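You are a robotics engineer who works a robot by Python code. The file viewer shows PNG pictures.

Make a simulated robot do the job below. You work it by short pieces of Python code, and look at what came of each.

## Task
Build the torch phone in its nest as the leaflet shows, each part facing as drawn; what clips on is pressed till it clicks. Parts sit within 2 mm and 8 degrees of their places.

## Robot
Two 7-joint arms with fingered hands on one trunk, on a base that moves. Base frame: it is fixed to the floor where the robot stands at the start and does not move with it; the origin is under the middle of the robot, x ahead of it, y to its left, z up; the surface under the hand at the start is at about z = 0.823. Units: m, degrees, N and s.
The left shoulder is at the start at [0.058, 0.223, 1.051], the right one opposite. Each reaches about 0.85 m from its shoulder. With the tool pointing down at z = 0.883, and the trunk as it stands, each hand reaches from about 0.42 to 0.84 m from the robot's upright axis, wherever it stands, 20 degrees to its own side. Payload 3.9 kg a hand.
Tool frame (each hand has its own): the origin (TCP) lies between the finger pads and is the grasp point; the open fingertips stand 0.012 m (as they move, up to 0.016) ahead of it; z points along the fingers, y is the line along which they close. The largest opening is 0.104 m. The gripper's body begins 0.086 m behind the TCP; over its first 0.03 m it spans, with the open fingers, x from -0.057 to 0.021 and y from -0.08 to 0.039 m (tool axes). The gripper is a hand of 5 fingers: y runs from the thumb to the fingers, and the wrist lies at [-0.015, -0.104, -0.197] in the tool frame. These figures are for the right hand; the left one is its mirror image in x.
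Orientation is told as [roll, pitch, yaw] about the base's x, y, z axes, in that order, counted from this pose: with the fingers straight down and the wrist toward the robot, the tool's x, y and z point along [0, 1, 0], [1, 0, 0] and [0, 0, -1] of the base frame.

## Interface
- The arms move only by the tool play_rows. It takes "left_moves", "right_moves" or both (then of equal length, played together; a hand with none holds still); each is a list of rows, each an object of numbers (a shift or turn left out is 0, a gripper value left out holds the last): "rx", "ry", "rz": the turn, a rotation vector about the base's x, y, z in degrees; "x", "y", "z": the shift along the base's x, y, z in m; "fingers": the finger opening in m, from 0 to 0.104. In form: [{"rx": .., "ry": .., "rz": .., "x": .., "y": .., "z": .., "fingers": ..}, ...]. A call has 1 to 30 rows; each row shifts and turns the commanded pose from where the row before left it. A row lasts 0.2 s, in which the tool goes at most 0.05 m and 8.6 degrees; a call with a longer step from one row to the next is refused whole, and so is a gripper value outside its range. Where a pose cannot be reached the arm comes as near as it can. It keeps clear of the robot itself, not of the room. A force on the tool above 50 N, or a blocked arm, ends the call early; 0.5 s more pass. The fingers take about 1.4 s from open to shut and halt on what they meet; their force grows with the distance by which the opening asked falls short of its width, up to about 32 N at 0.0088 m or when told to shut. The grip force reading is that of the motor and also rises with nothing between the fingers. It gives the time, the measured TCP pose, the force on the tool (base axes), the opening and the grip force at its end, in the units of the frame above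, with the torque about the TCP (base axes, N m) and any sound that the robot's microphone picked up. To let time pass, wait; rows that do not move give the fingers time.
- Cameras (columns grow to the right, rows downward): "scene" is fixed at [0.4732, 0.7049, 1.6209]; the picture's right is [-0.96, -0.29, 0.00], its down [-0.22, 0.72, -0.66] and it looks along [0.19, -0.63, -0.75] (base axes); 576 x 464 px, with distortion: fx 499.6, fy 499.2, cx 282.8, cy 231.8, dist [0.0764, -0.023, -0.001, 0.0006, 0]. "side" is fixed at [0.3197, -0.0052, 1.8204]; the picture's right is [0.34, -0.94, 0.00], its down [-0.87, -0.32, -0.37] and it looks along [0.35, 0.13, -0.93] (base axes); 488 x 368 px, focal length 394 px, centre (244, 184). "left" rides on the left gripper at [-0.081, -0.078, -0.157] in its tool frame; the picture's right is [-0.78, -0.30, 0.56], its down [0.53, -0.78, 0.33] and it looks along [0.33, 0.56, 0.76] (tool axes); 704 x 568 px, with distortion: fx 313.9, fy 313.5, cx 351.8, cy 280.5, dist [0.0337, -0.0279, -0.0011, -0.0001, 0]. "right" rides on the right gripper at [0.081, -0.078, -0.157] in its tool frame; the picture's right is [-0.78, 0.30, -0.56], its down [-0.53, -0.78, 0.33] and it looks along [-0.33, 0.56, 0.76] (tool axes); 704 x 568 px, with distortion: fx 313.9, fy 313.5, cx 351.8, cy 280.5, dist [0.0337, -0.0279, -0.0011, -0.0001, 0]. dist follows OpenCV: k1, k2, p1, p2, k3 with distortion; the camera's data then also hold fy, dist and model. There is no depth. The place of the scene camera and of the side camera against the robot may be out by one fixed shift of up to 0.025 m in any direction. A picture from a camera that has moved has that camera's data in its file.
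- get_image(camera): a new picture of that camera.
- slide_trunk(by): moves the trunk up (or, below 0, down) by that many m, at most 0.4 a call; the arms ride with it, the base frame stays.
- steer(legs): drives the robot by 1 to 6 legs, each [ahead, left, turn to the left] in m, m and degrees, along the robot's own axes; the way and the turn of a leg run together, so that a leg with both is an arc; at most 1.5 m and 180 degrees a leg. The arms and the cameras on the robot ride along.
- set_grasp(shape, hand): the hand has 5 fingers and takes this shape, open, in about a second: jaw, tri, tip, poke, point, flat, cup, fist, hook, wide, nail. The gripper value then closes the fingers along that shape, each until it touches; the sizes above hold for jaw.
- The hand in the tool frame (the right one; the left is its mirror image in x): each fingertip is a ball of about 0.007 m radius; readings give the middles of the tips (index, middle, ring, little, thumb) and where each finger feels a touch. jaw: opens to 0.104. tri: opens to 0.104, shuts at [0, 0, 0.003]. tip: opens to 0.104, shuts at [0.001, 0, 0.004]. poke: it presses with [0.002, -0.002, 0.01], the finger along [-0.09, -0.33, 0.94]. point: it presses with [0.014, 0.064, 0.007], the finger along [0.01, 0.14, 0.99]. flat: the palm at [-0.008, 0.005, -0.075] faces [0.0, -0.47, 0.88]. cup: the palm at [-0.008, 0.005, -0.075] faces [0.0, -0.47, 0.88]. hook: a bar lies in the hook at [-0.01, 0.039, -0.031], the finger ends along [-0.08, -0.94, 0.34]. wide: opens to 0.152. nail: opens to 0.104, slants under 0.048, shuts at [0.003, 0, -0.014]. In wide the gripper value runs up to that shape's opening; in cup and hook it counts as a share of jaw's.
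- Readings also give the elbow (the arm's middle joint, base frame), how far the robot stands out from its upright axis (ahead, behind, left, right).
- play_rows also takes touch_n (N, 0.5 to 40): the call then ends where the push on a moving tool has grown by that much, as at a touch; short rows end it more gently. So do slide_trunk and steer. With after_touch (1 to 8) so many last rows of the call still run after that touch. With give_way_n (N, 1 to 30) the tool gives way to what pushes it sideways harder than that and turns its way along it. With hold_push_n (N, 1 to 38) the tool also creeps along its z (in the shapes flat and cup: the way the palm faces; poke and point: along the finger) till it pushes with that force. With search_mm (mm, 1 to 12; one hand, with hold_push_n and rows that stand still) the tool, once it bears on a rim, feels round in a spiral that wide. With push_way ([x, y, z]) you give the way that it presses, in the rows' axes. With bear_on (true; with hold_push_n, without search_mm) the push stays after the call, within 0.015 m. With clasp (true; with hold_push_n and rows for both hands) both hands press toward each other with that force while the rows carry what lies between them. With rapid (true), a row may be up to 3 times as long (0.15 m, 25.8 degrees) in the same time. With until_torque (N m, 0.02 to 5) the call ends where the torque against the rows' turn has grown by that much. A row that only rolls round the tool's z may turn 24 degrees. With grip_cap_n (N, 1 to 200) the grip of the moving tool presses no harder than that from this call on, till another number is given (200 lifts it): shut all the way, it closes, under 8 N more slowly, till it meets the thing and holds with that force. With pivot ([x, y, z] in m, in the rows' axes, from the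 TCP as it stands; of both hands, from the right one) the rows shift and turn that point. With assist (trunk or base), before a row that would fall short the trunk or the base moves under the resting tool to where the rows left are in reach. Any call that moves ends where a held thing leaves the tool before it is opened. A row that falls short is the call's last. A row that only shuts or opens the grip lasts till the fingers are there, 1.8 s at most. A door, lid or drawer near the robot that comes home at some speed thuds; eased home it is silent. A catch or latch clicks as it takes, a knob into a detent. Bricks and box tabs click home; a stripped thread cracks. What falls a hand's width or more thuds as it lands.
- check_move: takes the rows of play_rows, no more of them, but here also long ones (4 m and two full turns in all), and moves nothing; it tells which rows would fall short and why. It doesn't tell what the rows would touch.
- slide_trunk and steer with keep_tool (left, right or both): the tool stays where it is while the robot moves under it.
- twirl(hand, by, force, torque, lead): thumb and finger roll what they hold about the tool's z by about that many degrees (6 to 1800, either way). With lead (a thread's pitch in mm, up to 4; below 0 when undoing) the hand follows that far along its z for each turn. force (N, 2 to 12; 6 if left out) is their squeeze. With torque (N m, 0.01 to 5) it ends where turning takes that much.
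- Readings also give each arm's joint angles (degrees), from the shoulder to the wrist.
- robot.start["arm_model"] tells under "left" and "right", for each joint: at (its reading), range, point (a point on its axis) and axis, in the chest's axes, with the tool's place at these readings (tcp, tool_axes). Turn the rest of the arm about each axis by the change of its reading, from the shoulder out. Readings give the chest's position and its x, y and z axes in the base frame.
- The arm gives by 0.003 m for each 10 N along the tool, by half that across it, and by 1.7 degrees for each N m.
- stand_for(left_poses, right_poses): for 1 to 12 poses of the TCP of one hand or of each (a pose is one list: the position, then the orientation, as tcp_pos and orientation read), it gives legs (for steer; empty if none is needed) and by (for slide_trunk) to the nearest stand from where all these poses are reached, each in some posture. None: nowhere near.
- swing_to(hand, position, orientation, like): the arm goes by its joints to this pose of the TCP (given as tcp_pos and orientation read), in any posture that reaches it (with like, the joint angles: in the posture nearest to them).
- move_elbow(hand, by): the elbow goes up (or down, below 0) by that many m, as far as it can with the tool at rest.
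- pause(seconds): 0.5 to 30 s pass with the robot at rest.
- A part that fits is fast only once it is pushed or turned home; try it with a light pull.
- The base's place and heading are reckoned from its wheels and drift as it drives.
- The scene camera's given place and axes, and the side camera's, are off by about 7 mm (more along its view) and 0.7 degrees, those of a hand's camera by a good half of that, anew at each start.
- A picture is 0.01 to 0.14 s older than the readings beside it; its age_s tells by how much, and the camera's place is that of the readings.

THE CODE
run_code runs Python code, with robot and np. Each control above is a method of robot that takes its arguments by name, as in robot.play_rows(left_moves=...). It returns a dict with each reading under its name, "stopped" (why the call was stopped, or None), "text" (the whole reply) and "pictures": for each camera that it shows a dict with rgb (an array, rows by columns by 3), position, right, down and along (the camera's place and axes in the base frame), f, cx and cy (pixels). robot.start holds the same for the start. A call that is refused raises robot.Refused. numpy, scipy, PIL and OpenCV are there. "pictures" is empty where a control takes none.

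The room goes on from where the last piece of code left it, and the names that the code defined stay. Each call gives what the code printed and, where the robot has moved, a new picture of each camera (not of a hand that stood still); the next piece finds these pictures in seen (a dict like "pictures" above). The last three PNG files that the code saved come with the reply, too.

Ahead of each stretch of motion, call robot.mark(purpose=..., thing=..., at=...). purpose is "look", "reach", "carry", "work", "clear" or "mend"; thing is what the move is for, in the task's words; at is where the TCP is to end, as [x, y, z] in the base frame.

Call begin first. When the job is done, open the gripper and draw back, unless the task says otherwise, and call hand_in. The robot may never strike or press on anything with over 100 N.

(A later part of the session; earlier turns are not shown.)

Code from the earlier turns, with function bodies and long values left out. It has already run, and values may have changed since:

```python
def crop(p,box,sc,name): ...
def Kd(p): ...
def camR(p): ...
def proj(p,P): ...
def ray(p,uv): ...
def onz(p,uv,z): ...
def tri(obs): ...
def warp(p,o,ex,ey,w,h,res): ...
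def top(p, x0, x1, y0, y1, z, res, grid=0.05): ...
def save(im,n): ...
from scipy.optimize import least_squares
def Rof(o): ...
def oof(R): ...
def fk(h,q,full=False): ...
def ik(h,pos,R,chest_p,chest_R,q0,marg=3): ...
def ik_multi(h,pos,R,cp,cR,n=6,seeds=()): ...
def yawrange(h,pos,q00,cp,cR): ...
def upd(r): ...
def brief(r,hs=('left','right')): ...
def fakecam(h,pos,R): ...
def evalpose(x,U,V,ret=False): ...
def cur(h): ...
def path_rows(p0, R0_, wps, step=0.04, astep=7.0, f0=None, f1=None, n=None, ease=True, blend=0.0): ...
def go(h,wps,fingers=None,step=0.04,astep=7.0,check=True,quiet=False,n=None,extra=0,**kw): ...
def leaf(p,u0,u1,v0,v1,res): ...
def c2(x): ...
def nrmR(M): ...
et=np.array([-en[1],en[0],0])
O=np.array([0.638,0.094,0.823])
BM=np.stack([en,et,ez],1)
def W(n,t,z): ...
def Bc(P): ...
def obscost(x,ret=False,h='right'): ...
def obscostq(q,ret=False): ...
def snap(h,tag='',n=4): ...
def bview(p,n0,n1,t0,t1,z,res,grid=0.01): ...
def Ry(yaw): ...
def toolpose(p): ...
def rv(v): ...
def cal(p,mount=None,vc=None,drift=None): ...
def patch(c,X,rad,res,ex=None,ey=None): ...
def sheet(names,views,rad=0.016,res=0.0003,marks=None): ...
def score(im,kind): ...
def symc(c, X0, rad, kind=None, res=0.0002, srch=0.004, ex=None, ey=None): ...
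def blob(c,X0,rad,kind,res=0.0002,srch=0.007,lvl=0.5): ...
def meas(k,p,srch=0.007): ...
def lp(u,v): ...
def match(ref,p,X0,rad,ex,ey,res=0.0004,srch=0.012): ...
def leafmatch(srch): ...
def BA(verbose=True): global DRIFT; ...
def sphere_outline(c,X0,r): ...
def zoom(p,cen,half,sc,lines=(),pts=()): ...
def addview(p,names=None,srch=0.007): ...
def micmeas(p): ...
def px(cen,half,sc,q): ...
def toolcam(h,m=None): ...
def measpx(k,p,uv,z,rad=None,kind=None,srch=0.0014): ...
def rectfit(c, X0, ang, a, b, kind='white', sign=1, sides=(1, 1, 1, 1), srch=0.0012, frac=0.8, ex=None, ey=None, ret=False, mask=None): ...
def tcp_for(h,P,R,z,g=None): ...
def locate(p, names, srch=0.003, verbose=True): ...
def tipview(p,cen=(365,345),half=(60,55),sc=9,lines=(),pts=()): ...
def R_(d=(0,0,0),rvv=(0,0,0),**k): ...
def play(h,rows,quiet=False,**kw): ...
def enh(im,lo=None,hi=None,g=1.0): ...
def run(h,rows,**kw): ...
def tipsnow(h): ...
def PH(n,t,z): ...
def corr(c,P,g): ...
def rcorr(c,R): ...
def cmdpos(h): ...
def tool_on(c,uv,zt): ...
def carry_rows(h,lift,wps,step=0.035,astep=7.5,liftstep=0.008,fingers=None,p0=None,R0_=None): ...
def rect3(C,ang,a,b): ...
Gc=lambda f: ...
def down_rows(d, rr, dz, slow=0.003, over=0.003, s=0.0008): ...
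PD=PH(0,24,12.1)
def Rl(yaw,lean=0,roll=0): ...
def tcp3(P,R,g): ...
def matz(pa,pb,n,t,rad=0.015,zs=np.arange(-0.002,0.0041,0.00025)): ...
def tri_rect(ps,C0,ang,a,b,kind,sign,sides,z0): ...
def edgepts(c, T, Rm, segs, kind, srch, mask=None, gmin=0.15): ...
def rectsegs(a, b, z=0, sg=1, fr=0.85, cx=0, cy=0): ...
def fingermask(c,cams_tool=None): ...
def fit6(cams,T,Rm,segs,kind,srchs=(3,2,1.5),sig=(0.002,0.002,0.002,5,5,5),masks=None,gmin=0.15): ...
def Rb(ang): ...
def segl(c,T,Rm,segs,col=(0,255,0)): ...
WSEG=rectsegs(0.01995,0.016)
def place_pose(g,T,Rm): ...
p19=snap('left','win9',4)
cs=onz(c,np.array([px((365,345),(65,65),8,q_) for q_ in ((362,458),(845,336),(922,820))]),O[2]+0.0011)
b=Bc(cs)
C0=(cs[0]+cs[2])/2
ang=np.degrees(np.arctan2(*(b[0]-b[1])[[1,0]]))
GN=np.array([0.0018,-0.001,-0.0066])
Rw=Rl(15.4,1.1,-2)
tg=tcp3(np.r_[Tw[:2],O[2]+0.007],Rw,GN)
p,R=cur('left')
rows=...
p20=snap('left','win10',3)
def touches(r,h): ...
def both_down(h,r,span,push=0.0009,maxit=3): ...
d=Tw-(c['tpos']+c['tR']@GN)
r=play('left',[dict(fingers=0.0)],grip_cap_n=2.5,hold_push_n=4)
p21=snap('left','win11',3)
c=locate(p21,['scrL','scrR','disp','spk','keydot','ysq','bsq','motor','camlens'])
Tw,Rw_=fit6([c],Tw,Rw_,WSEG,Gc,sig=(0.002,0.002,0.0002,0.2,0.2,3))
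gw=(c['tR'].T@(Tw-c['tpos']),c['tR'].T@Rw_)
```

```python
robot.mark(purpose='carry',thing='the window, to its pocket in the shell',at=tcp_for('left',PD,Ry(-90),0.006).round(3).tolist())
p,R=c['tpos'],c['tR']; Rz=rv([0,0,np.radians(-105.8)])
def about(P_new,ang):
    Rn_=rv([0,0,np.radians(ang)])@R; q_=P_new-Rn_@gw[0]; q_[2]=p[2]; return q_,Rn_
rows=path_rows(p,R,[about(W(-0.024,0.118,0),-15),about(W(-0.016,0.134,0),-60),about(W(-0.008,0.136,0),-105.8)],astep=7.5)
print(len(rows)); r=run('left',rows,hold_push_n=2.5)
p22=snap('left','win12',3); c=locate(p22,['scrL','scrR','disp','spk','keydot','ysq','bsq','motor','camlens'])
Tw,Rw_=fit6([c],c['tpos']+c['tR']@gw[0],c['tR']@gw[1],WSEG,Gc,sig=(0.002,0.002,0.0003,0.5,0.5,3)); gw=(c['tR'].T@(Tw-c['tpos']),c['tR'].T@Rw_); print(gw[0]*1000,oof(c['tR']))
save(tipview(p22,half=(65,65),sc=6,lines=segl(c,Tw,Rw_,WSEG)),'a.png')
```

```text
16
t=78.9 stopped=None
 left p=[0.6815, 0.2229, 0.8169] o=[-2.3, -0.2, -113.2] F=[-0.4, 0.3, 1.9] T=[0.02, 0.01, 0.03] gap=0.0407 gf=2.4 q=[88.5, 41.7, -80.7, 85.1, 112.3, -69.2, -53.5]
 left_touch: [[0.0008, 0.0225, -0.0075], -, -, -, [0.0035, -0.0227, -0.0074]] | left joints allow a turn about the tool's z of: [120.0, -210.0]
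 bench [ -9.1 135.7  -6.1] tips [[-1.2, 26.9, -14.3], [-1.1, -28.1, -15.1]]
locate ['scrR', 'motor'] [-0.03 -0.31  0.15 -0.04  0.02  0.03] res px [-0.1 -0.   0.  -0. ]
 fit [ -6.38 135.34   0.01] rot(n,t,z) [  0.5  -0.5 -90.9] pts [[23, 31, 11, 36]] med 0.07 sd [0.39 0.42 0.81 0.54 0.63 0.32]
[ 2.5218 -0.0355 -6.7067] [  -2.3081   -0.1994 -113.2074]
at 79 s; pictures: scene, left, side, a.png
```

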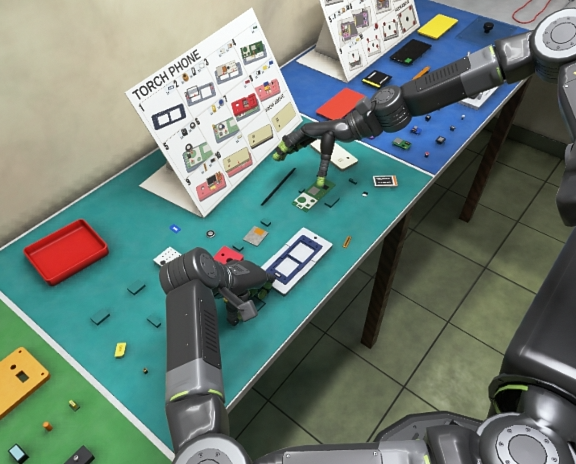

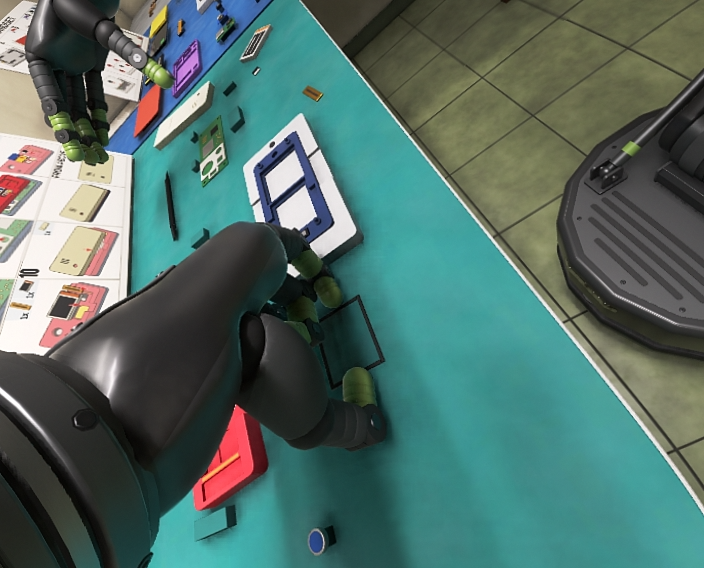

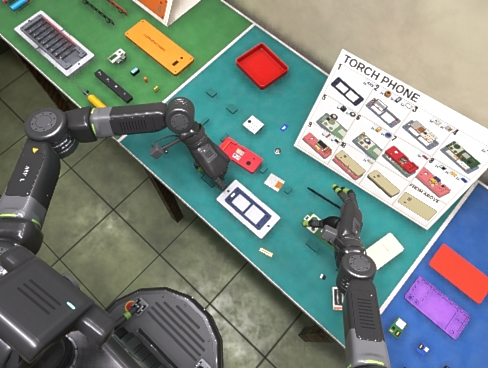

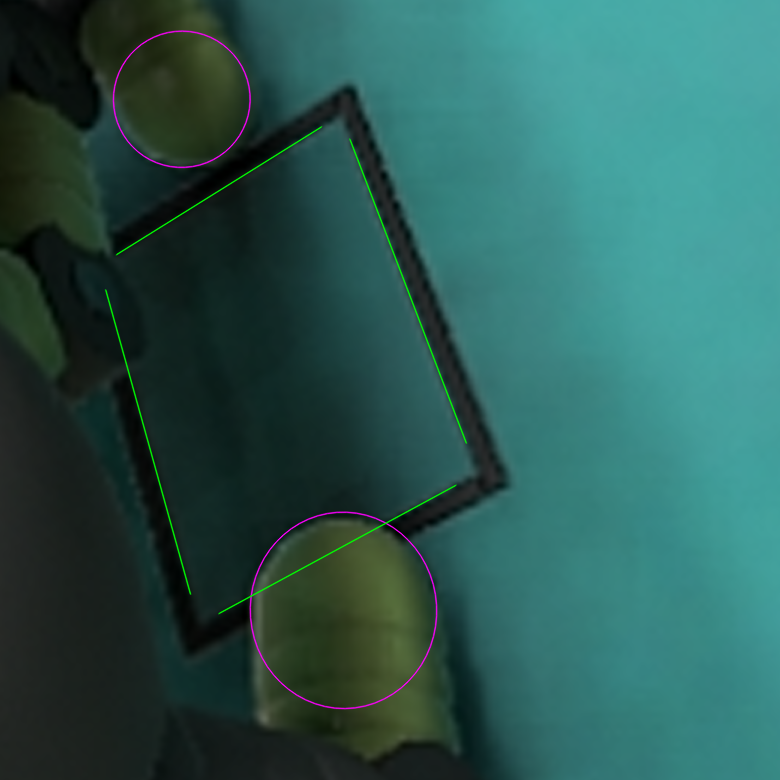

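```python
FLAT=(0.002,0.002,0.00001,0.01,0.01,3)
Tw,Rw_=fit6([c],np.r_[Tw[:2],O[2]+0.0011],Rb(-90.9),WSEG,Gc,sig=FLAT); gw=(c['tR'].T@(Tw-c['tpos']),c['tR'].T@Rw_); print(gw[0]*1000)
pc,_=cmdpos('left'); print(pc,c['tpos'])
tg,Rn=place_pose(gw,PH(0,24,16.3),Rb(-90.13)); print(oof(Rn),Bc(tg)*1000)
dxy=tg-pc; dxy[2]=0; rr=rcorr(c,Rn); up=tg[2]+0.005-pc[2]
rows=[R_([0,0,0.004]),R_([0,0,0.009]),R_(dxy*0.08+[0,0,up-0.013],rr),R_(dxy*0.3),R_(dxy*0.34),R_(dxy*0.22),R_(dxy*0.06),R_([0,0,-0.005])]
r=play('left',rows,grip_cap_n=1.3)
p23=snap('left','win13',2); c=locate(p23,['scrL','scrR','ysq','bsq']); 
Tw=c['tpos']+c['tR']@gw[0]; Rw_=c['tR']@gw[1]; print(Bc(Tw)*1000,Bc(PD)*1000)
save(tipview(p23,half=(65,65),sc=8,lines=[(proj(c,rect3(PD,90,0.023,0.019)),(255,255,0))]+segl(c,Tw,Rw_,WSEG)),'a.png')
```

```text
fit [ -6.89 135.88   1.1 ] rot(n,t,z) [ -0.   -0.  -90.8] pts [[23, 32, 11, 36]] med 0.1 sd [0.06 0.09 0.02 0.02 0.02 0.29]
[ 1.9571 -0.5713 -7.7761]
[0.6803 0.2217 0.8156] [0.6813 0.2225 0.8164]
[  -2.3075   -0.1994 -112.5647] [-7.3141 22.2045  8.6111]
t=80.7 stopped=stopped in row 7 (left hand): the held thing left the tool; the commanded pose is now the measured one
 left p=[0.647, 0.1391, 0.8365] o=[-2.5, 0.3, -112.6] F=[0.6, 0.6, 0.0] T=[-0.02, -0.02, 0.02] gap=0.0302 gf=0.0 q=[91.4, 30.6, -81.5, 84.1, 108.4, -66.7, -41.9]
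 left joints allow a turn about the tool's z of: [120.0, -210.0] | stopped in row 7 (left hand): the held thing left the tool; the commanded pose is now the measured one
 bench [-8.9 45.1 13.5] tips [[-1.7, 19.8, -13.2], [-0.6, -24.4, -14.8]]
locate ['scrR'] [-0.05  0.28 -0.37  0.03 -0.01 -0.01] res px [0.1 0.1]
[-6.6256 45.3959 21.1347] [-5.0448 22.8    12.1   ]
at 81 s; pictures: scene, left, side, a.png
```

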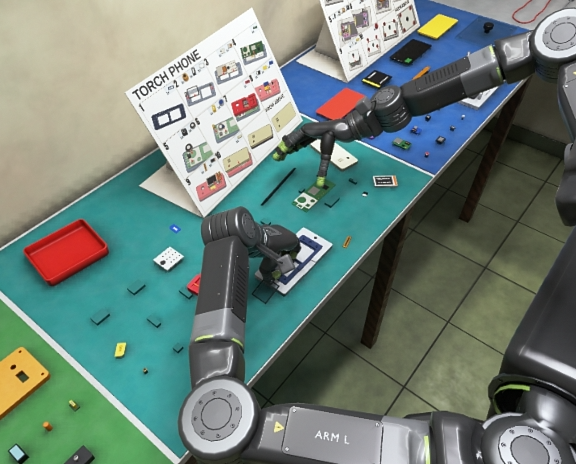

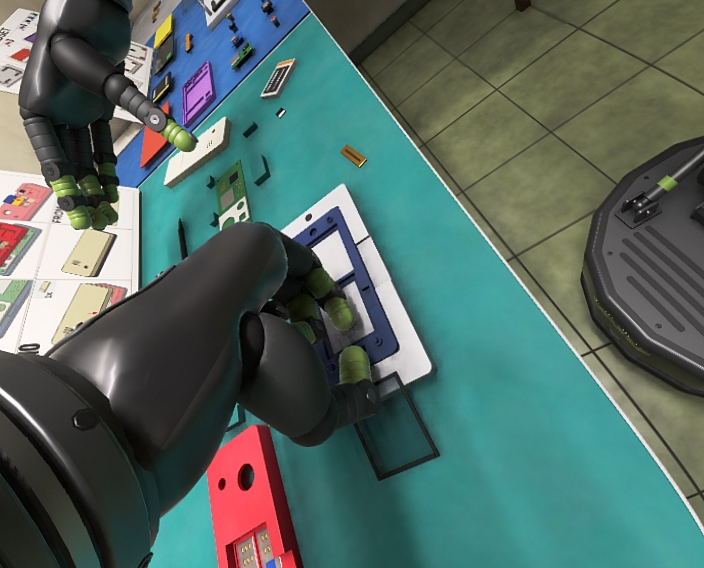

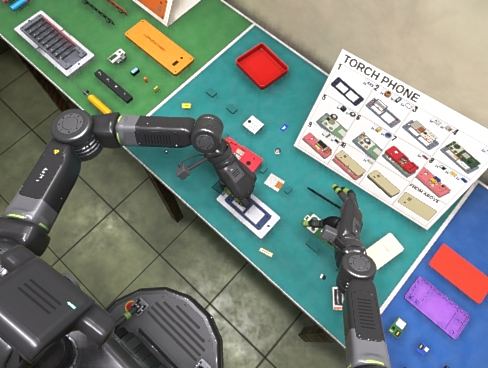

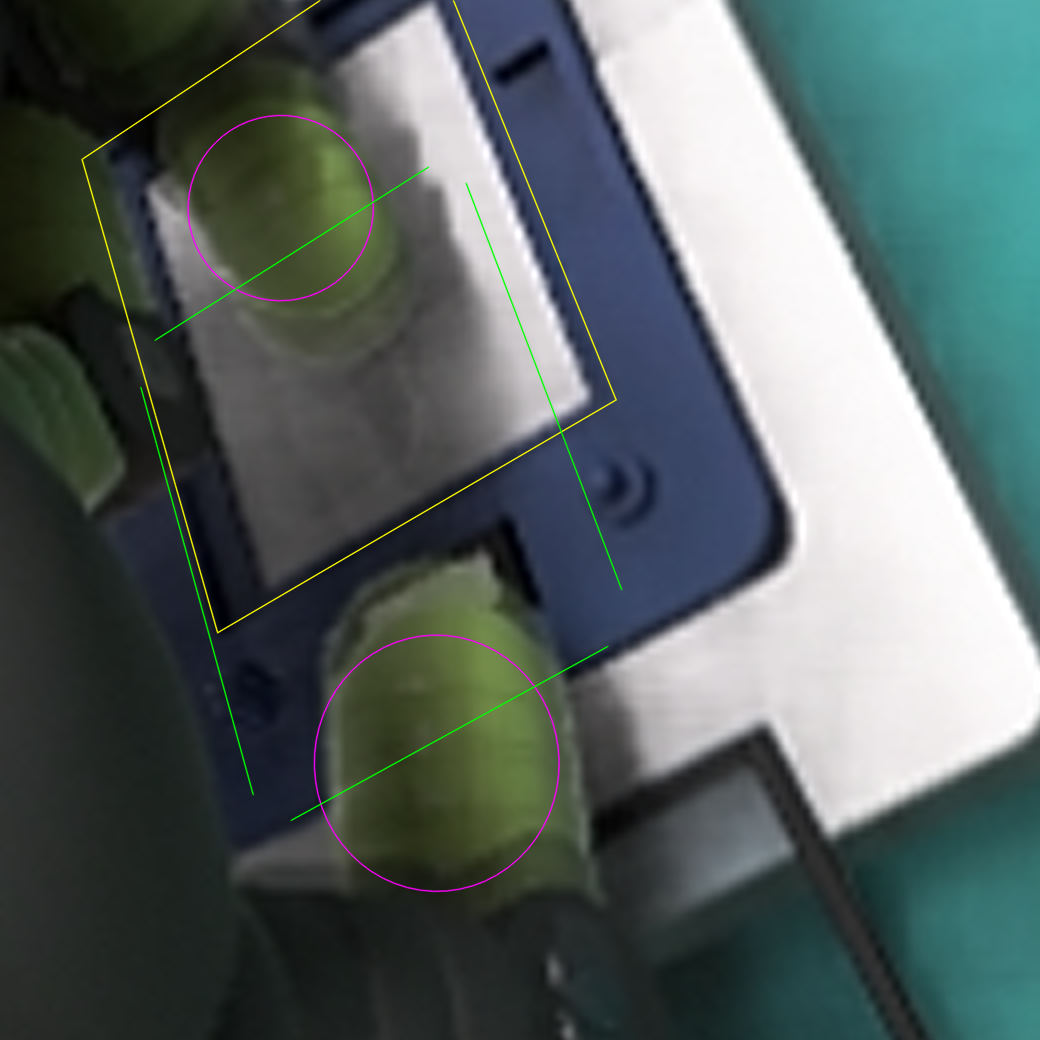

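```python
p24=snap('left','win14',4); q24=snap('right','win14',4); c=locate(p24,['scrR','ysq','bsq']); cq=locate(q24,['scrR','disp','spk'])
obj=np.array([[0.0222,-0.0182,0],[-0.0222,-0.0182,0],[-0.0222,0.0182,0]])
uv=np.array([px((365,345),(65,65),8,(768,720)),[440.5,456.5],[379.5,480]])
def f(x):
    Rm=rv(BM@x[3:])@Rb(-90); T=W(*x[:3]); Pw=T+obj@Rm.T
    return np.r_[(proj(c,Pw)-uv).ravel(),(Bc(Pw[1:])[:,2]-0.0012)*3000]
o=least_squares(f,[-0.006,0.095,0.008,-0.3,0,0]); print(o.x,o.fun); Tw=W(*o.x[:3]); Rw_=rv(BM@o.x[3:])@Rb(-90)
m0=fingermask(c); m0[:420,:385]=1; m0[:445,:345]=1
Tw,Rw_=fit6([c],Tw,Rw_,WSEG,Gc,sig=(0.001,0.001,0.0005,2,0.5,2),masks=[m0])
print(Bc(Tw+np.array([[a*0.0225,b*0.0185,0] for a in(1,-1) for b in(1,-1)])@Rw_.T)*1000)
save(np.hstack([zoom(p24,(390,425),(60,70),5,segl(c,Tw,Rw_,WSEG)),zoom(q24,(50,470),(60,70),5,segl(cq,Tw,Rw_,WSEG))]),'a.png')
```

```text
locate ['scrR'] [-0.17  0.26 -0.33  0.02 -0.01 -0.02] res px [0.1 0. ]
locate ['scrR', 'disp', 'spk'] [ 0.18 -0.88 -0.18 -0.05 -0.03  0.01] res px [ 0.1  0.   0.1 -0.  -0.  -0. ]
[-0.0081  0.0941  0.0079 -0.3053  0.0047 -0.0086] [ 0.4976  0.8822 -0.0391 -0.8759 -0.3431  0.1422  0.2463 -0.12  ]
 fit [-7.76 94.01  7.98] rot(n,t,z) [ -0.4 -15.4 -89.6] pts [[5, 35, 32, 48]] med 0.09 sd [0.25 0.1  0.6  1.08 0.5  0.38]
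[[ 10.9026  72.4153  13.8197]
 [-26.0958  72.2145  14.0998]
 [ 10.5767 115.7978   1.8678]
 [-26.4217 115.597    2.1479]]
at 82 s; pictures: a.png
```

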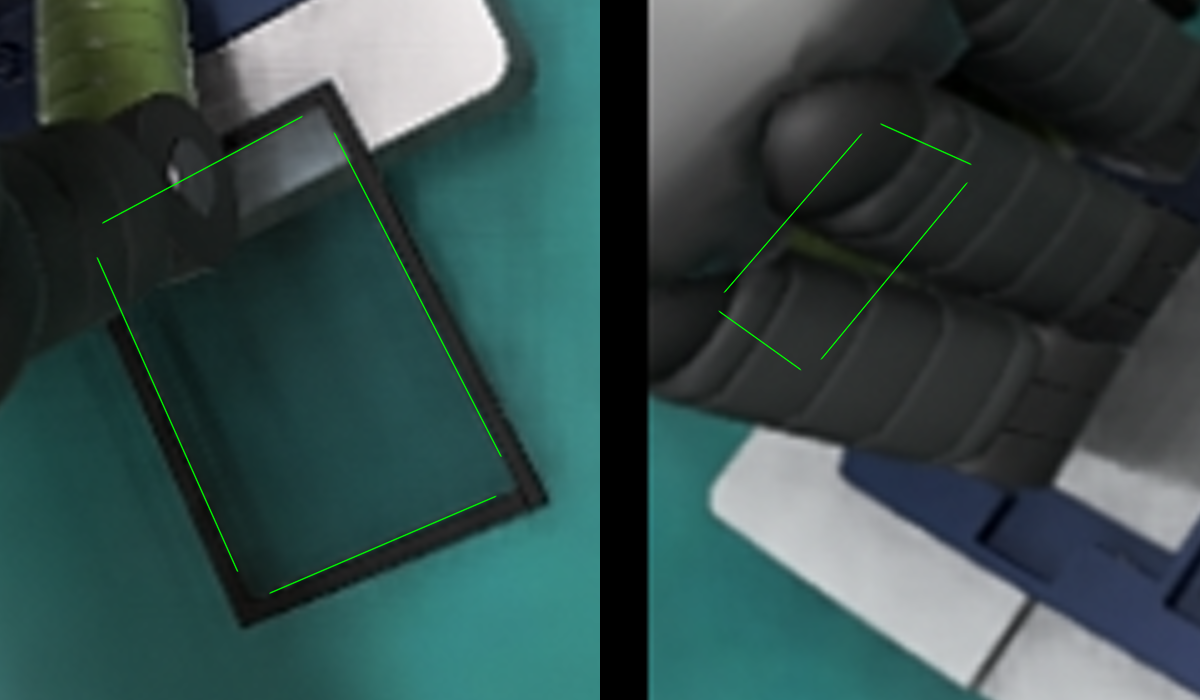

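```python
GB=np.array([-0.0018,-0.0005,-0.0122])
Rw=Rl(0.4,0.8,-16); Tw=W(-0.0078,0.0940,0.0077); tg=tcp3(Tw,Rw,GB); p,R=cur('left'); print(Bc(tg)*1000)
robot.mark(purpose='mend',thing='the dropped window',at=tg.round(3).tolist())
up=-Rw[:,2]
rows=[R_([0,0,0.008],fingers=0.045)]+carry_rows('left',0,[(tg+up*0.024+et*-0.008,Rl(-12,0.8,-14)),(tg+up*0.012,Rw)],step=0.01,astep=7.8,p0=p+[0,0,0.008])
r=run('left',rows,grip_cap_n=3)
p25=snap('left','win15',3); q25=snap('right','win15',4); c=locate(p25,['scrL','scrR','disp','spk','keydot','ysq','bsq','motor','camlens']); cq=locate(q25,['scrR','disp','spk'])
Tw,Rw_=fit6([c,cq],Tw,Rw_,WSEG,Gc,sig=(0.001,0.001,0.0004,1,1,2)); print(c['tR'].T@(Tw-c['tpos'])*1000)
save(np.hstack([tipview(p25,half=(65,65),sc=6,lines=segl(c,Tw,Rw_,WSEG)),zoom(q25,(45,440),(45,65),6,segl(cq,Tw,Rw_,WSEG))]),'a.png')
```

```text
[-7.118  92.3722 -4.5154]
t=85.0 stopped=None
 left p=[0.6679, 0.1854, 0.8292] o=[-16.1, -0.9, -21.9] F=[0.9, 0.3, 0.2] T=[-0.03, -0.02, 0.01] gap=0.0435 gf=0.1 q=[91.9, 45.3, -88.8, 116.6, 49.1, -64.8, 84.7]
 left joints allow a turn about the tool's z of: [40.0, -110.0]
 bench [-7.4 95.9  6.2] tips [[-0.9, 29.3, -14.1], [-1.3, -30.6, -15.0]]
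locate ['scrR', 'disp', 'spk', 'keydot'] [-0.81  0.08  0.35 -0.02 -0.01 -0.02] res px [ 0.2  0.  -0.1  0.1  0.   0.  -0.1 -0. ]
locate ['scrR', 'disp', 'spk'] [ 0.23 -0.5  -0.04 -0.03 -0.03 -0.  ] res px [ 0.1  0.   0.  -0.  -0.  -0. ]
 fit [-7.35 93.37  6.89] rot(n,t,z) [  0.  -17.4 -90.4] pts [[28, 32, 27, 22], [30, 12, 27, 12]] med 0.14 sd [0.09 0.1  0.15 0.29 0.37 0.37]
[-2.212   0.1063  0.9609]
at 85 s; pictures: scene, left, side, a.png
```

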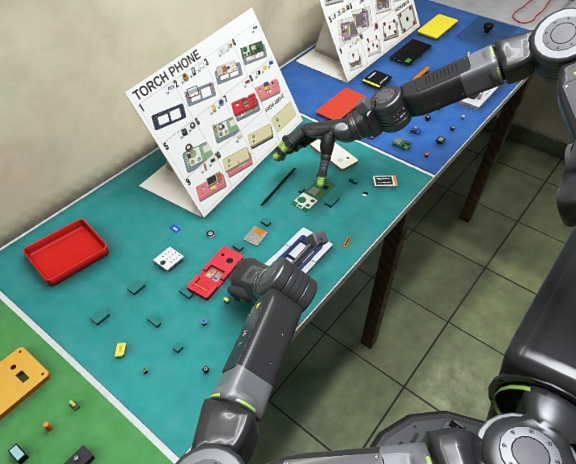

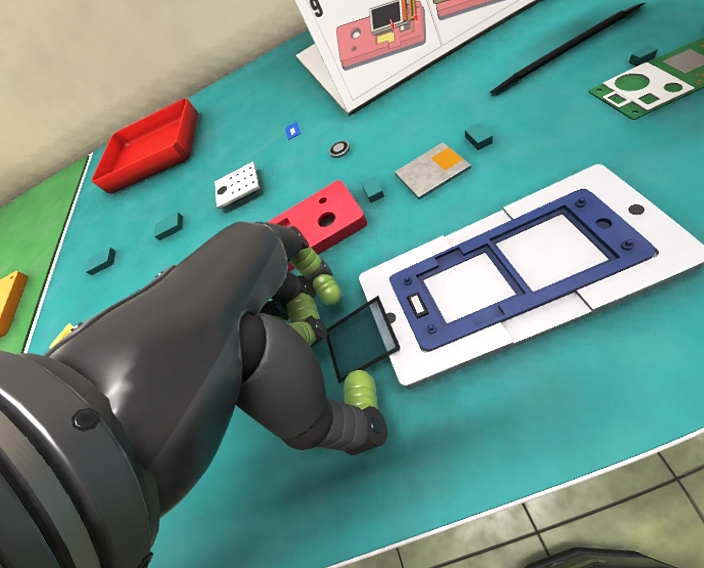

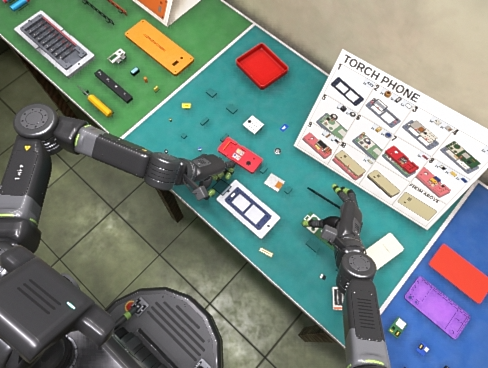

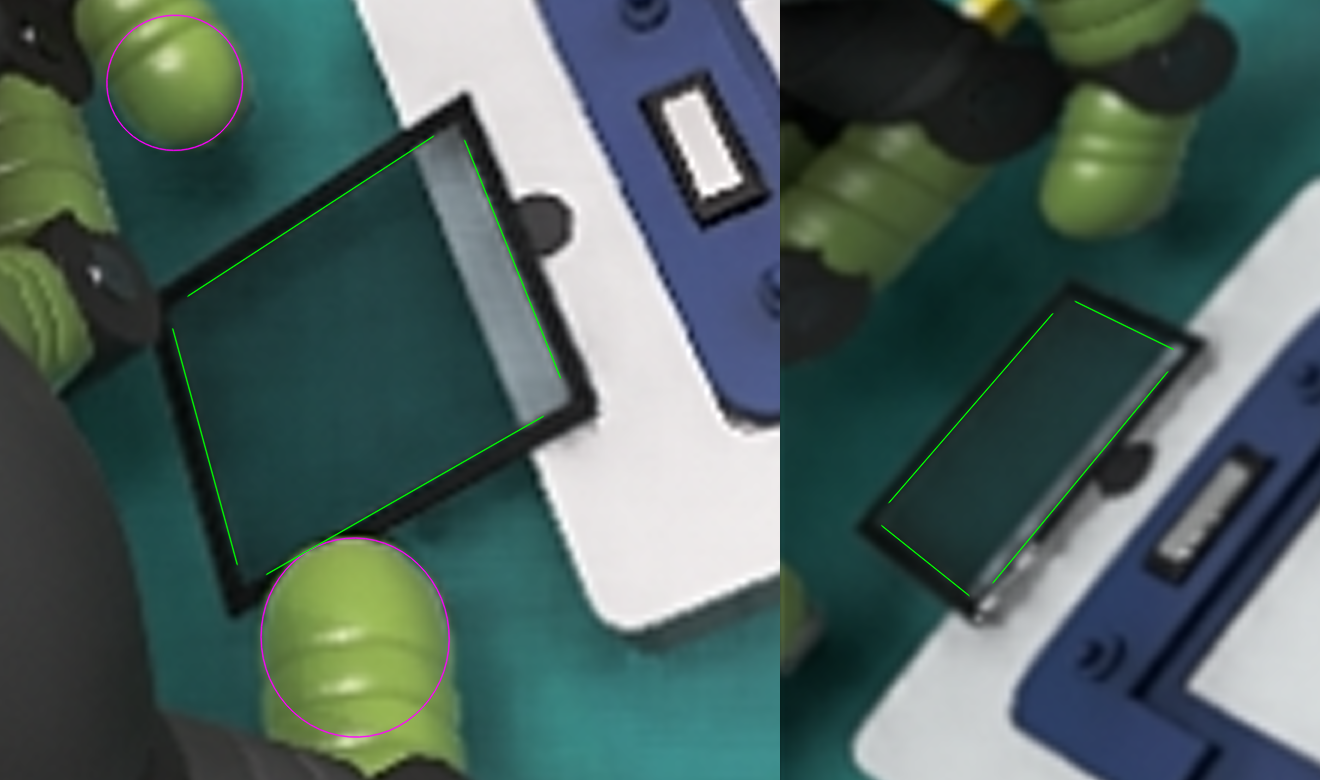

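```python
GB=np.array([-0.0018,-0.0005,-0.0114]); Rw=Rl(-0.3,0.8,-17.3); tg=tcp3(Tw,Rw,GB); d=tg-c['tpos']; rr=rcorr(c,Rw); print(d*1000,rr)
r=play('left',[R_(d*0.35,rr),R_(d*0.35),R_(d*0.2),R_(d*0.1)],touch_n=2.5)
r=play('left',[dict(fingers=0.0)],grip_cap_n=2.5)
p26=snap('left','win16',2); q26=snap('right','win16',3); c=locate(p26,['scrR','disp','spk','keydot']); cq=locate(q26,['scrR','disp','spk'])
Tw,Rw_=fit6([c,cq],Tw,Rw_,WSEG,Gc,sig=(0.001,0.001,0.0006,2,2,2)); gw=(c['tR'].T@(Tw-c['tpos']),c['tR'].T@Rw_); print(gw[0]*1000)
save(np.hstack([tipview(p26,half=(65,65),sc=6,lines=segl(c,Tw,Rw_,WSEG)),zoom(q26,(45,440),(45,65),6,segl(cq,Tw,Rw_,WSEG))]),'a.png')
```

```text
[ -0.8297  -4.0568 -11.7188] [-1.0324  0.6057 -0.8863]
t=86.3 stopped=None
 left p=[0.6652, 0.1804, 0.8175] o=[-17.5, -0.7, -23.0] F=[0.2, 0.4, 0.1] T=[0.03, -0.02, -0.03] gap=0.0435 gf=0.1 q=[90.0, 45.3, -88.9, 115.9, 48.0, -62.2, 84.5]
 left_touch: [-, -, -, -, [0.0032, -0.0249, -0.0058]] | left joints allow a turn about the tool's z of: [40.0, -110.0]
 bench [-7.9 90.2 -5.5] tips [[-0.9, 29.3, -14.1], [-1.3, -30.6, -15.0]]
t=87.5 stopped=None
 left p=[0.6655, 0.1807, 0.8176] o=[-17.5, -0.8, -22.9] F=[-0.1, 0.2, 0.8] T=[0.01, 0.02, 0.0] gap=0.0343 gf=2.4 q=[90.0, 45.3, -88.9, 115.9, 48.0, -62.2, 84.4]
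 left_touch: [[-0.0023, 0.0171, -0.0119], -, -, -, [-0.0019, -0.0195, -0.0124]] | left joints allow a turn about the tool's z of: [40.0, -110.0]
 bench [-7.8 90.6 -5.4] tips [[-1.8, 23.3, -13.9], [-2.0, -25.5, -16.0]]
locate ['scrR', 'disp', 'spk', 'keydot'] [-0.3   0.82  0.16  0.02 -0.01  0.05] res px [ 0.1 -0.  -0.2  0.1 -0.   0.2 -0.1 -0.1]
locate ['scrR', 'disp', 'spk'] [ 0.21 -0.5  -0.06 -0.03 -0.03 -0.  ] res px [ 0.1  0.   0.1 -0.  -0.1 -0. ]
 fit [-8.81 93.2   7.04] rot(n,t,z) [  0.  -17.4 -90.5] pts [[29, 24, 24, 21], [30, 3, 27, 6]] med 0.13 sd [0.09 0.08 0.13 0.23 0.44 0.29]
[ -1.6233  -1.3243 -11.7804]
at 87 s; pictures: scene, left, side, a.png
```

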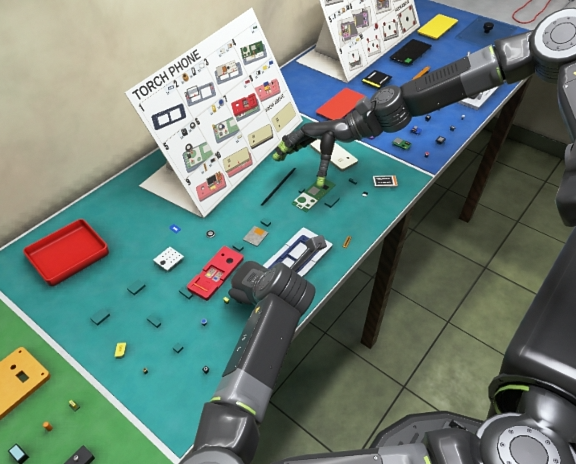

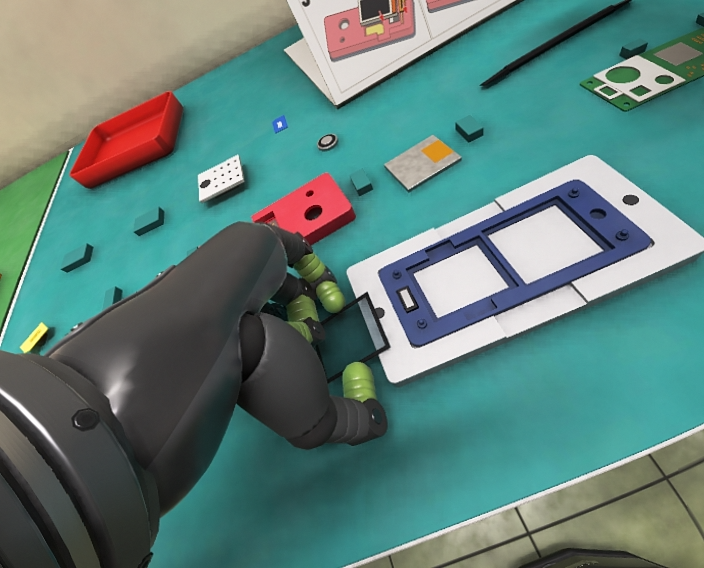

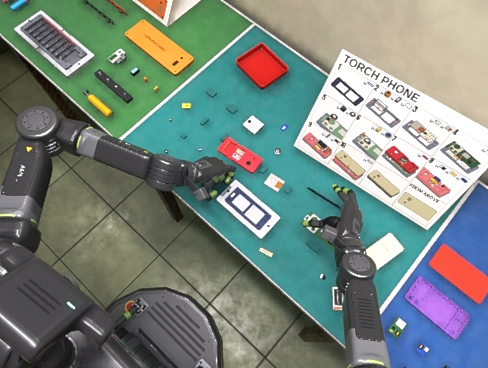

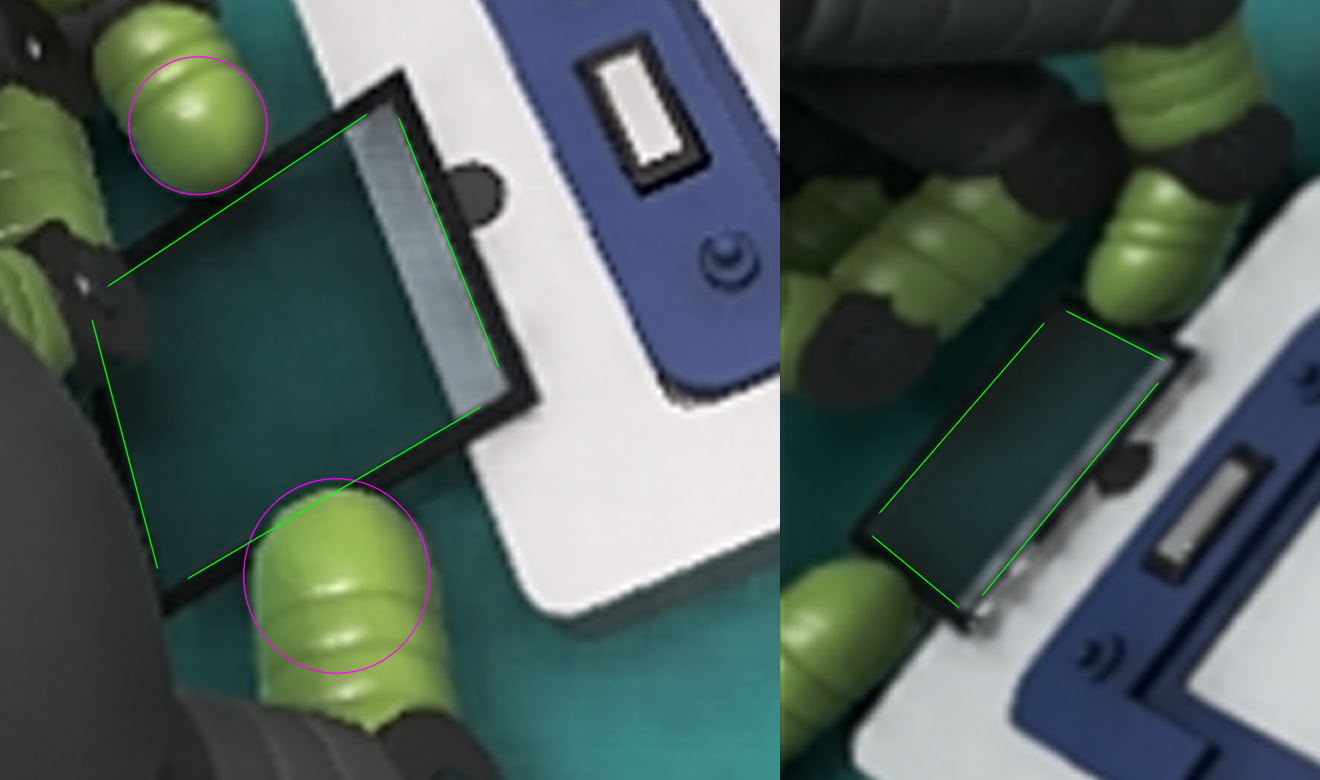

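```python
robot.mark(purpose='carry',thing='the window, to its pocket in the shell',at=tcp_for('left',PD,Ry(0),0.005).round(3).tolist())
tg,Rn=place_pose(gw,PH(0,24,19.5),Rb(-90.13)); print(oof(Rn),Bc(tg)*1000); pc=c['tpos']
mid=pc+(tg-pc)*0.25; mid[2]=tg[2]+0.006
rows=carry_rows('left',0.012,[(mid,Rl(0,0.8,-8)),(tg+[0,0,0.006],Rn)],step=0.02,astep=6,liftstep=0.006,p0=pc,R0_=c['tR'])+[R_([0,0,-0.004]),R_([0,0,-0.002])]
r=run('left',rows)
p27=snap('left','win17',2); q27=snap('right','win17',3); c=locate(p27,['scrL','scrR','disp','spk','keydot']); cq=locate(q27,['scrL','scrR','disp','spk'])
Tw,Rw_=fit6([c,cq],c['tpos']+c['tR']@gw[0],c['tR']@gw[1],WSEG,Gc,sig=(0.001,0.001,0.001,3,3,2),srchs=(2.5,1.5,1.2)); gw2=(c['tR'].T@(Tw-c['tpos']),c['tR'].T@Rw_); print(gw2[0]*1000,Bc(PD)*1000)
save(np.hstack([tipview(p27,half=(55,65),sc=6,lines=segl(c,Tw,Rw_,WSEG)+[(proj(c,rect3(PD,90,0.023,0.019)),(255,255,0))]),zoom(q27,proj(cq,Tw),(55,65),6,segl(cq,Tw,Rw_,WSEG)+[(proj(cq,rect3(PD,90,0.023,0.019)),(255,255,0))])]),'a.png')
```

```text
[ -0.0819  -0.7993 -22.697 ] [-3.5507 24.4013  7.7369]
t=89.8 stopped=None
 left p=[0.6449, 0.1163, 0.8313] o=[0.2, -0.7, -22.5] F=[-0.2, -0.8, -0.8] T=[0.01, 0.02, 0.01] gap=0.0303 gf=2.3 q=[98.2, 23.3, -93.5, 106.8, 50.1, -82.9, 86.4]
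 left_touch: [[0.0001, 0.0176, -0.0094], -, -, -, [-0.0042, -0.0199, -0.0095]] | left joints allow a turn about the tool's z of: [210.0, -120.0]
 bench [-2.2 23.2  8.3] tips [[-2.0, 21.1, -14.4], [-2.0, -24.2, -13.7]]
locate ['scrR', 'disp', 'spk'] [-0.96  0.2  -0.16  0.01 -0.01  0.02] res px [ 0.1  0.  -0.1  0.1 -0.   0.1]
locate ['scrR', 'disp', 'spk'] [ 0.31 -0.08 -0.09 -0.01 -0.01  0.  ] res px [ 0.  -0.1  0.1  0.  -0.1  0. ]
 fit [-4.31 22.02 17.52] rot(n,t,z) [  0.1   1.9 -89.4] pts [[26, 26, 23, 17], [33, 9, 12, 16]] med 0.12 sd [0.08 0.12 0.17 0.33 0.47 0.28]
[-1.3789 -1.3906 -8.7492] [-5.0448 22.8    12.1   ]
at 90 s; pictures: scene, left, side, a.png
```

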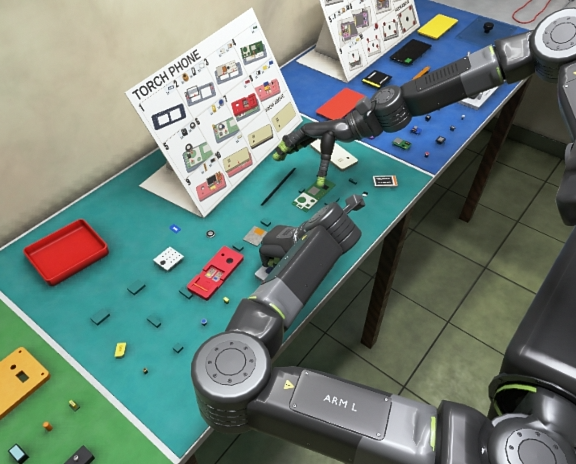

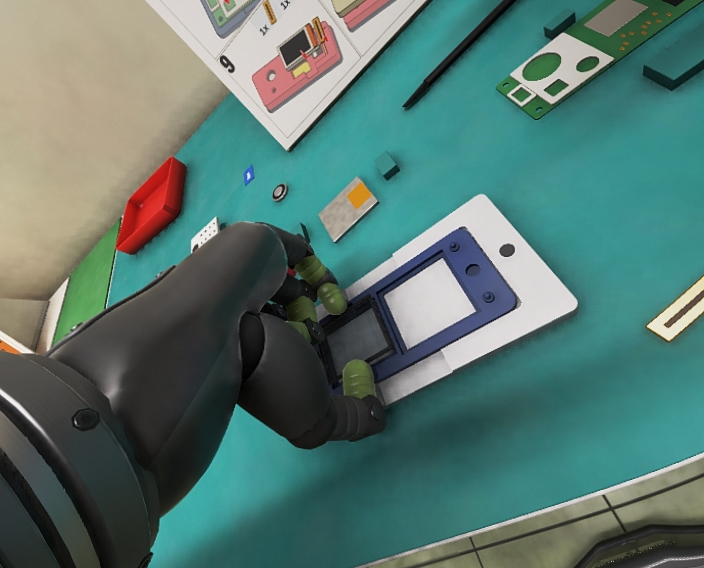

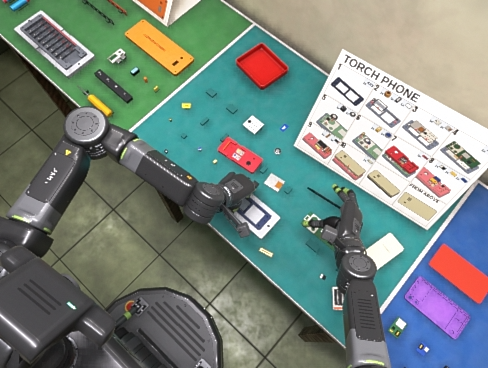

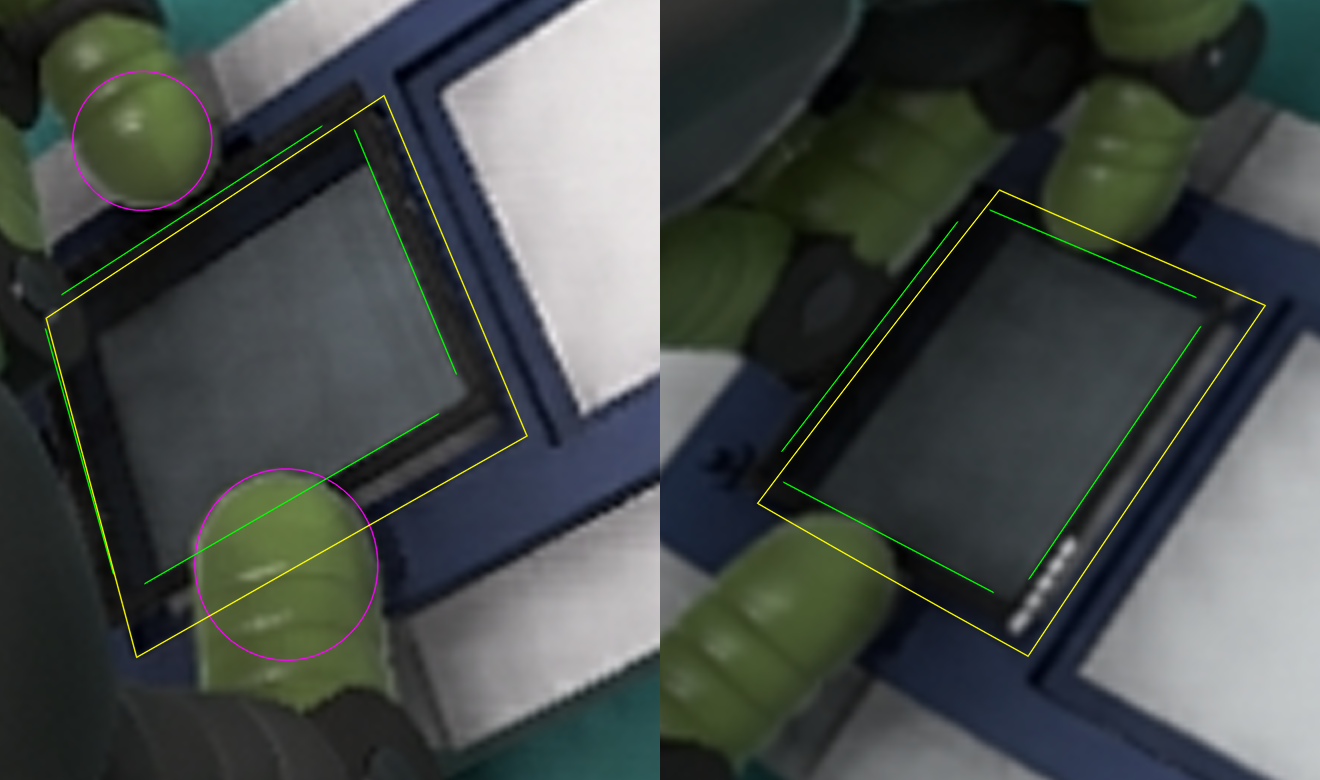

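```python
d=PD-Tw; d[2]=0; rr=[0,0,-0.7]; print(d*1000)
r=play('left',[R_(d+[0,0,-0.002],rr),R_([0,0,-0.0012]),R_([0,0,-0.0005])])
p28=snap('left','win18',2); q28=snap('right','win18',3); c=locate(p28,['scrL','scrR','disp','spk','keydot']); cq=locate(q28,['scrL','scrR','disp','spk'])
Tw,Rw_=fit6([c,cq],c['tpos']+c['tR']@(gw2[0]+[0,0,0.001]),c['tR']@gw2[1],WSEG,Gc,sig=(0.001,0.001,0.002,3,3,2),srchs=(2.5,1.5,1.2)); print(c['tR'].T@(Tw-c['tpos'])*1000,Bc(PD)*1000)
save(np.hstack([tipview(p28,half=(55,65),sc=6,lines=segl(c,Tw,Rw_,WSEG)+[(proj(c,rect3(PD,90,0.023,0.019)),(255,255,0))]),zoom(q28,proj(cq,Tw),(55,65),6,segl(cq,Tw,Rw_,WSEG)+[(proj(cq,rect3(PD,90,0.023,0.019)),(255,255,0))])]),'a.png')
```

```text
[-0.3769  1.0052  0.    ]
t=90.6 stopped=None
 left p=[0.6436, 0.1172, 0.8281] o=[0.1, -0.7, -23.6] F=[-0.1, 0.6, 3.7] T=[0.02, 0.07, 0.0] gap=0.0306 gf=2.6 q=[97.8, 23.6, -93.7, 107.0, 49.7, -82.1, 85.6]
 left_touch: [[0.0008, 0.018, -0.0091], -, -, -, [-0.001, -0.0229, -0.0087]] | left joints allow a turn about the tool's z of: [210.0, -120.0]
 bench [-3.7 23.6  5.1] tips [[-2.0, 21.1, -14.4], [-2.0, -23.4, -14.8]]
locate ['scrR', 'disp', 'spk', 'keydot'] [-0.59  0.35 -0.09  0.05 -0.03  0.06] res px [ 0.1 -0.  -0.   0.2  0.   0.1 -0.1 -0.1]
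locate ['scrR', 'disp', 'spk'] [ 0.31 -0.07 -0.06 -0.01 -0.01 -0.01] res px [ 0.  -0.1  0.   0.  -0.1  0. ]
 fit [-4.83 22.57 13.92] rot(n,t,z) [  0.5   1.8 -90.7] pts [[28, 21, 25, 19], [33, 13, 15, 14]] med 0.17 sd [0.11 0.15 0.23 0.34 0.55 0.31]
[-1.0687 -0.8259 -8.1909] [-5.0448 22.8    12.1   ]
at 91 s; pictures: scene, left, side, a.png
```

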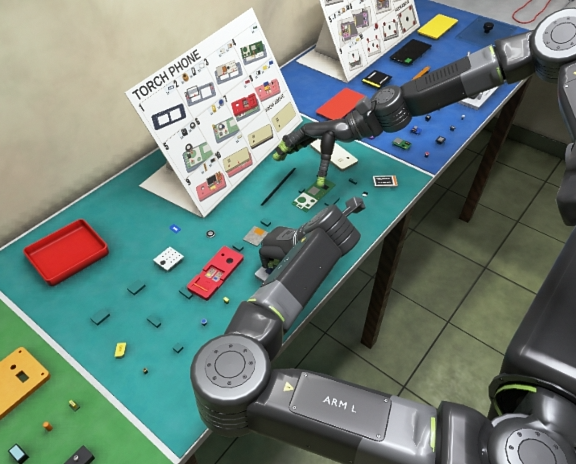

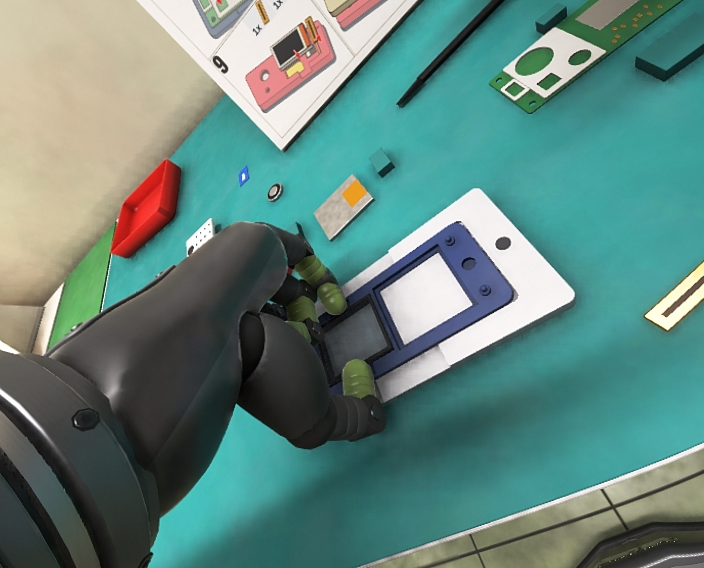

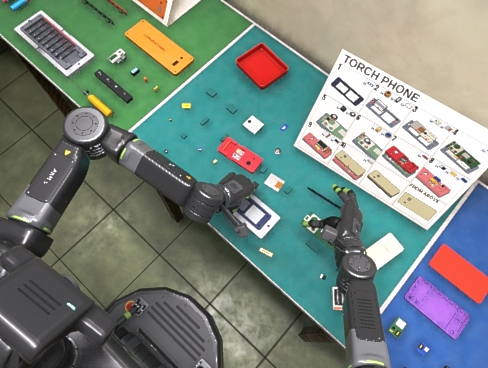

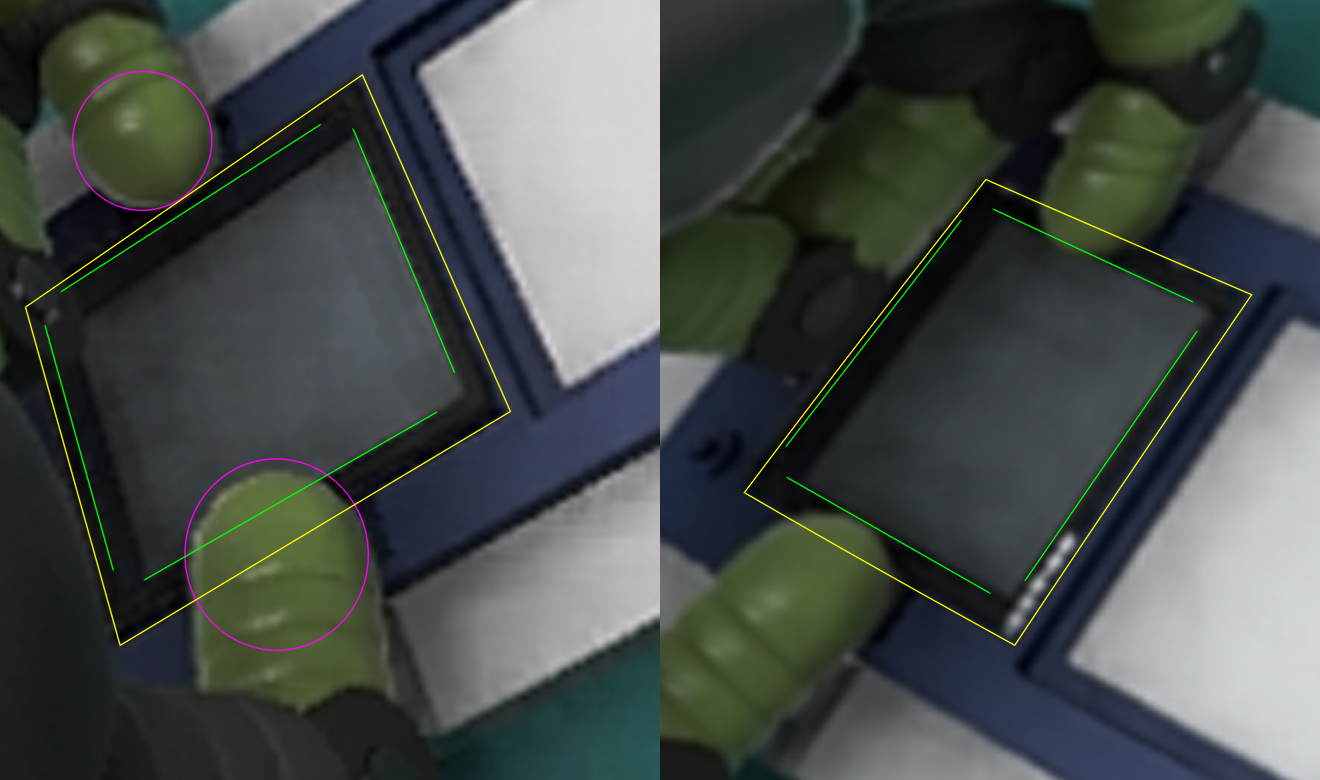

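```python
d=PD-Tw; d[2]=0
r=play('left',[R_(d+[0,0,0.0007],[0,0,0.4]),dict(fingers=0.037),R_()])
p29=snap('left','win19',2); q29=snap('right','win19',4); c=locate(p29,['scrL','scrR','disp','spk','keydot']); cq=locate(q29,['scrL','scrR','disp','spk'])
Tw=PH(0,24,10.2); Rw_=Rb(-90.13)
save(np.hstack([enh(tipview(p29,half=(55,65),sc=6,lines=segl(c,Tw,Rw_,WSEG)+[(proj(c,rect3(PD,90,0.023,0.019)),(255,255,0))]),0,150),enh(zoom(q29,proj(cq,Tw),(55,65),6,segl(cq,Tw,Rw_,WSEG)+[(proj(cq,rect3(PD,90,0.023,0.019)),(255,255,0))]),0,150)]),'a.png')
```

```text
t=91.8 stopped=None
 left p=[0.644, 0.1164, 0.8273] o=[0.1, -0.6, -23.1] F=[0.3, -0.5, 1.9] T=[0.02, 0.05, 0.01] gap=0.0384 gf=0.0 q=[97.7, 23.6, -93.6, 107.1, 49.7, -82.5, 86.0]
 left_touch: [[-0.005, 0.0249, -0.0073], -, -, -, [0.0006, -0.0271, -0.0082]] | left joints allow a turn about the tool's z of: [210.0, -120.0]
 bench [-3.  23.   4.3] tips [[-1.9, 24.4, -14.4], [-0.8, -26.8, -15.8]]
locate ['scrR', 'disp', 'spk', 'keydot'] [-0.93  0.69  0.2   0.04 -0.11  0.05] res px [ 0.1  0.1 -0.1  0.1 -0.1  0.  -0.2 -0. ]
locate ['scrR', 'disp', 'spk'] [ 0.3  -0.11 -0.07 -0.01 -0.02 -0.  ] res px [ 0.  -0.1  0.1  0.  -0.1 -0. ]
at 92 s; pictures: scene, left, side, a.png
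```

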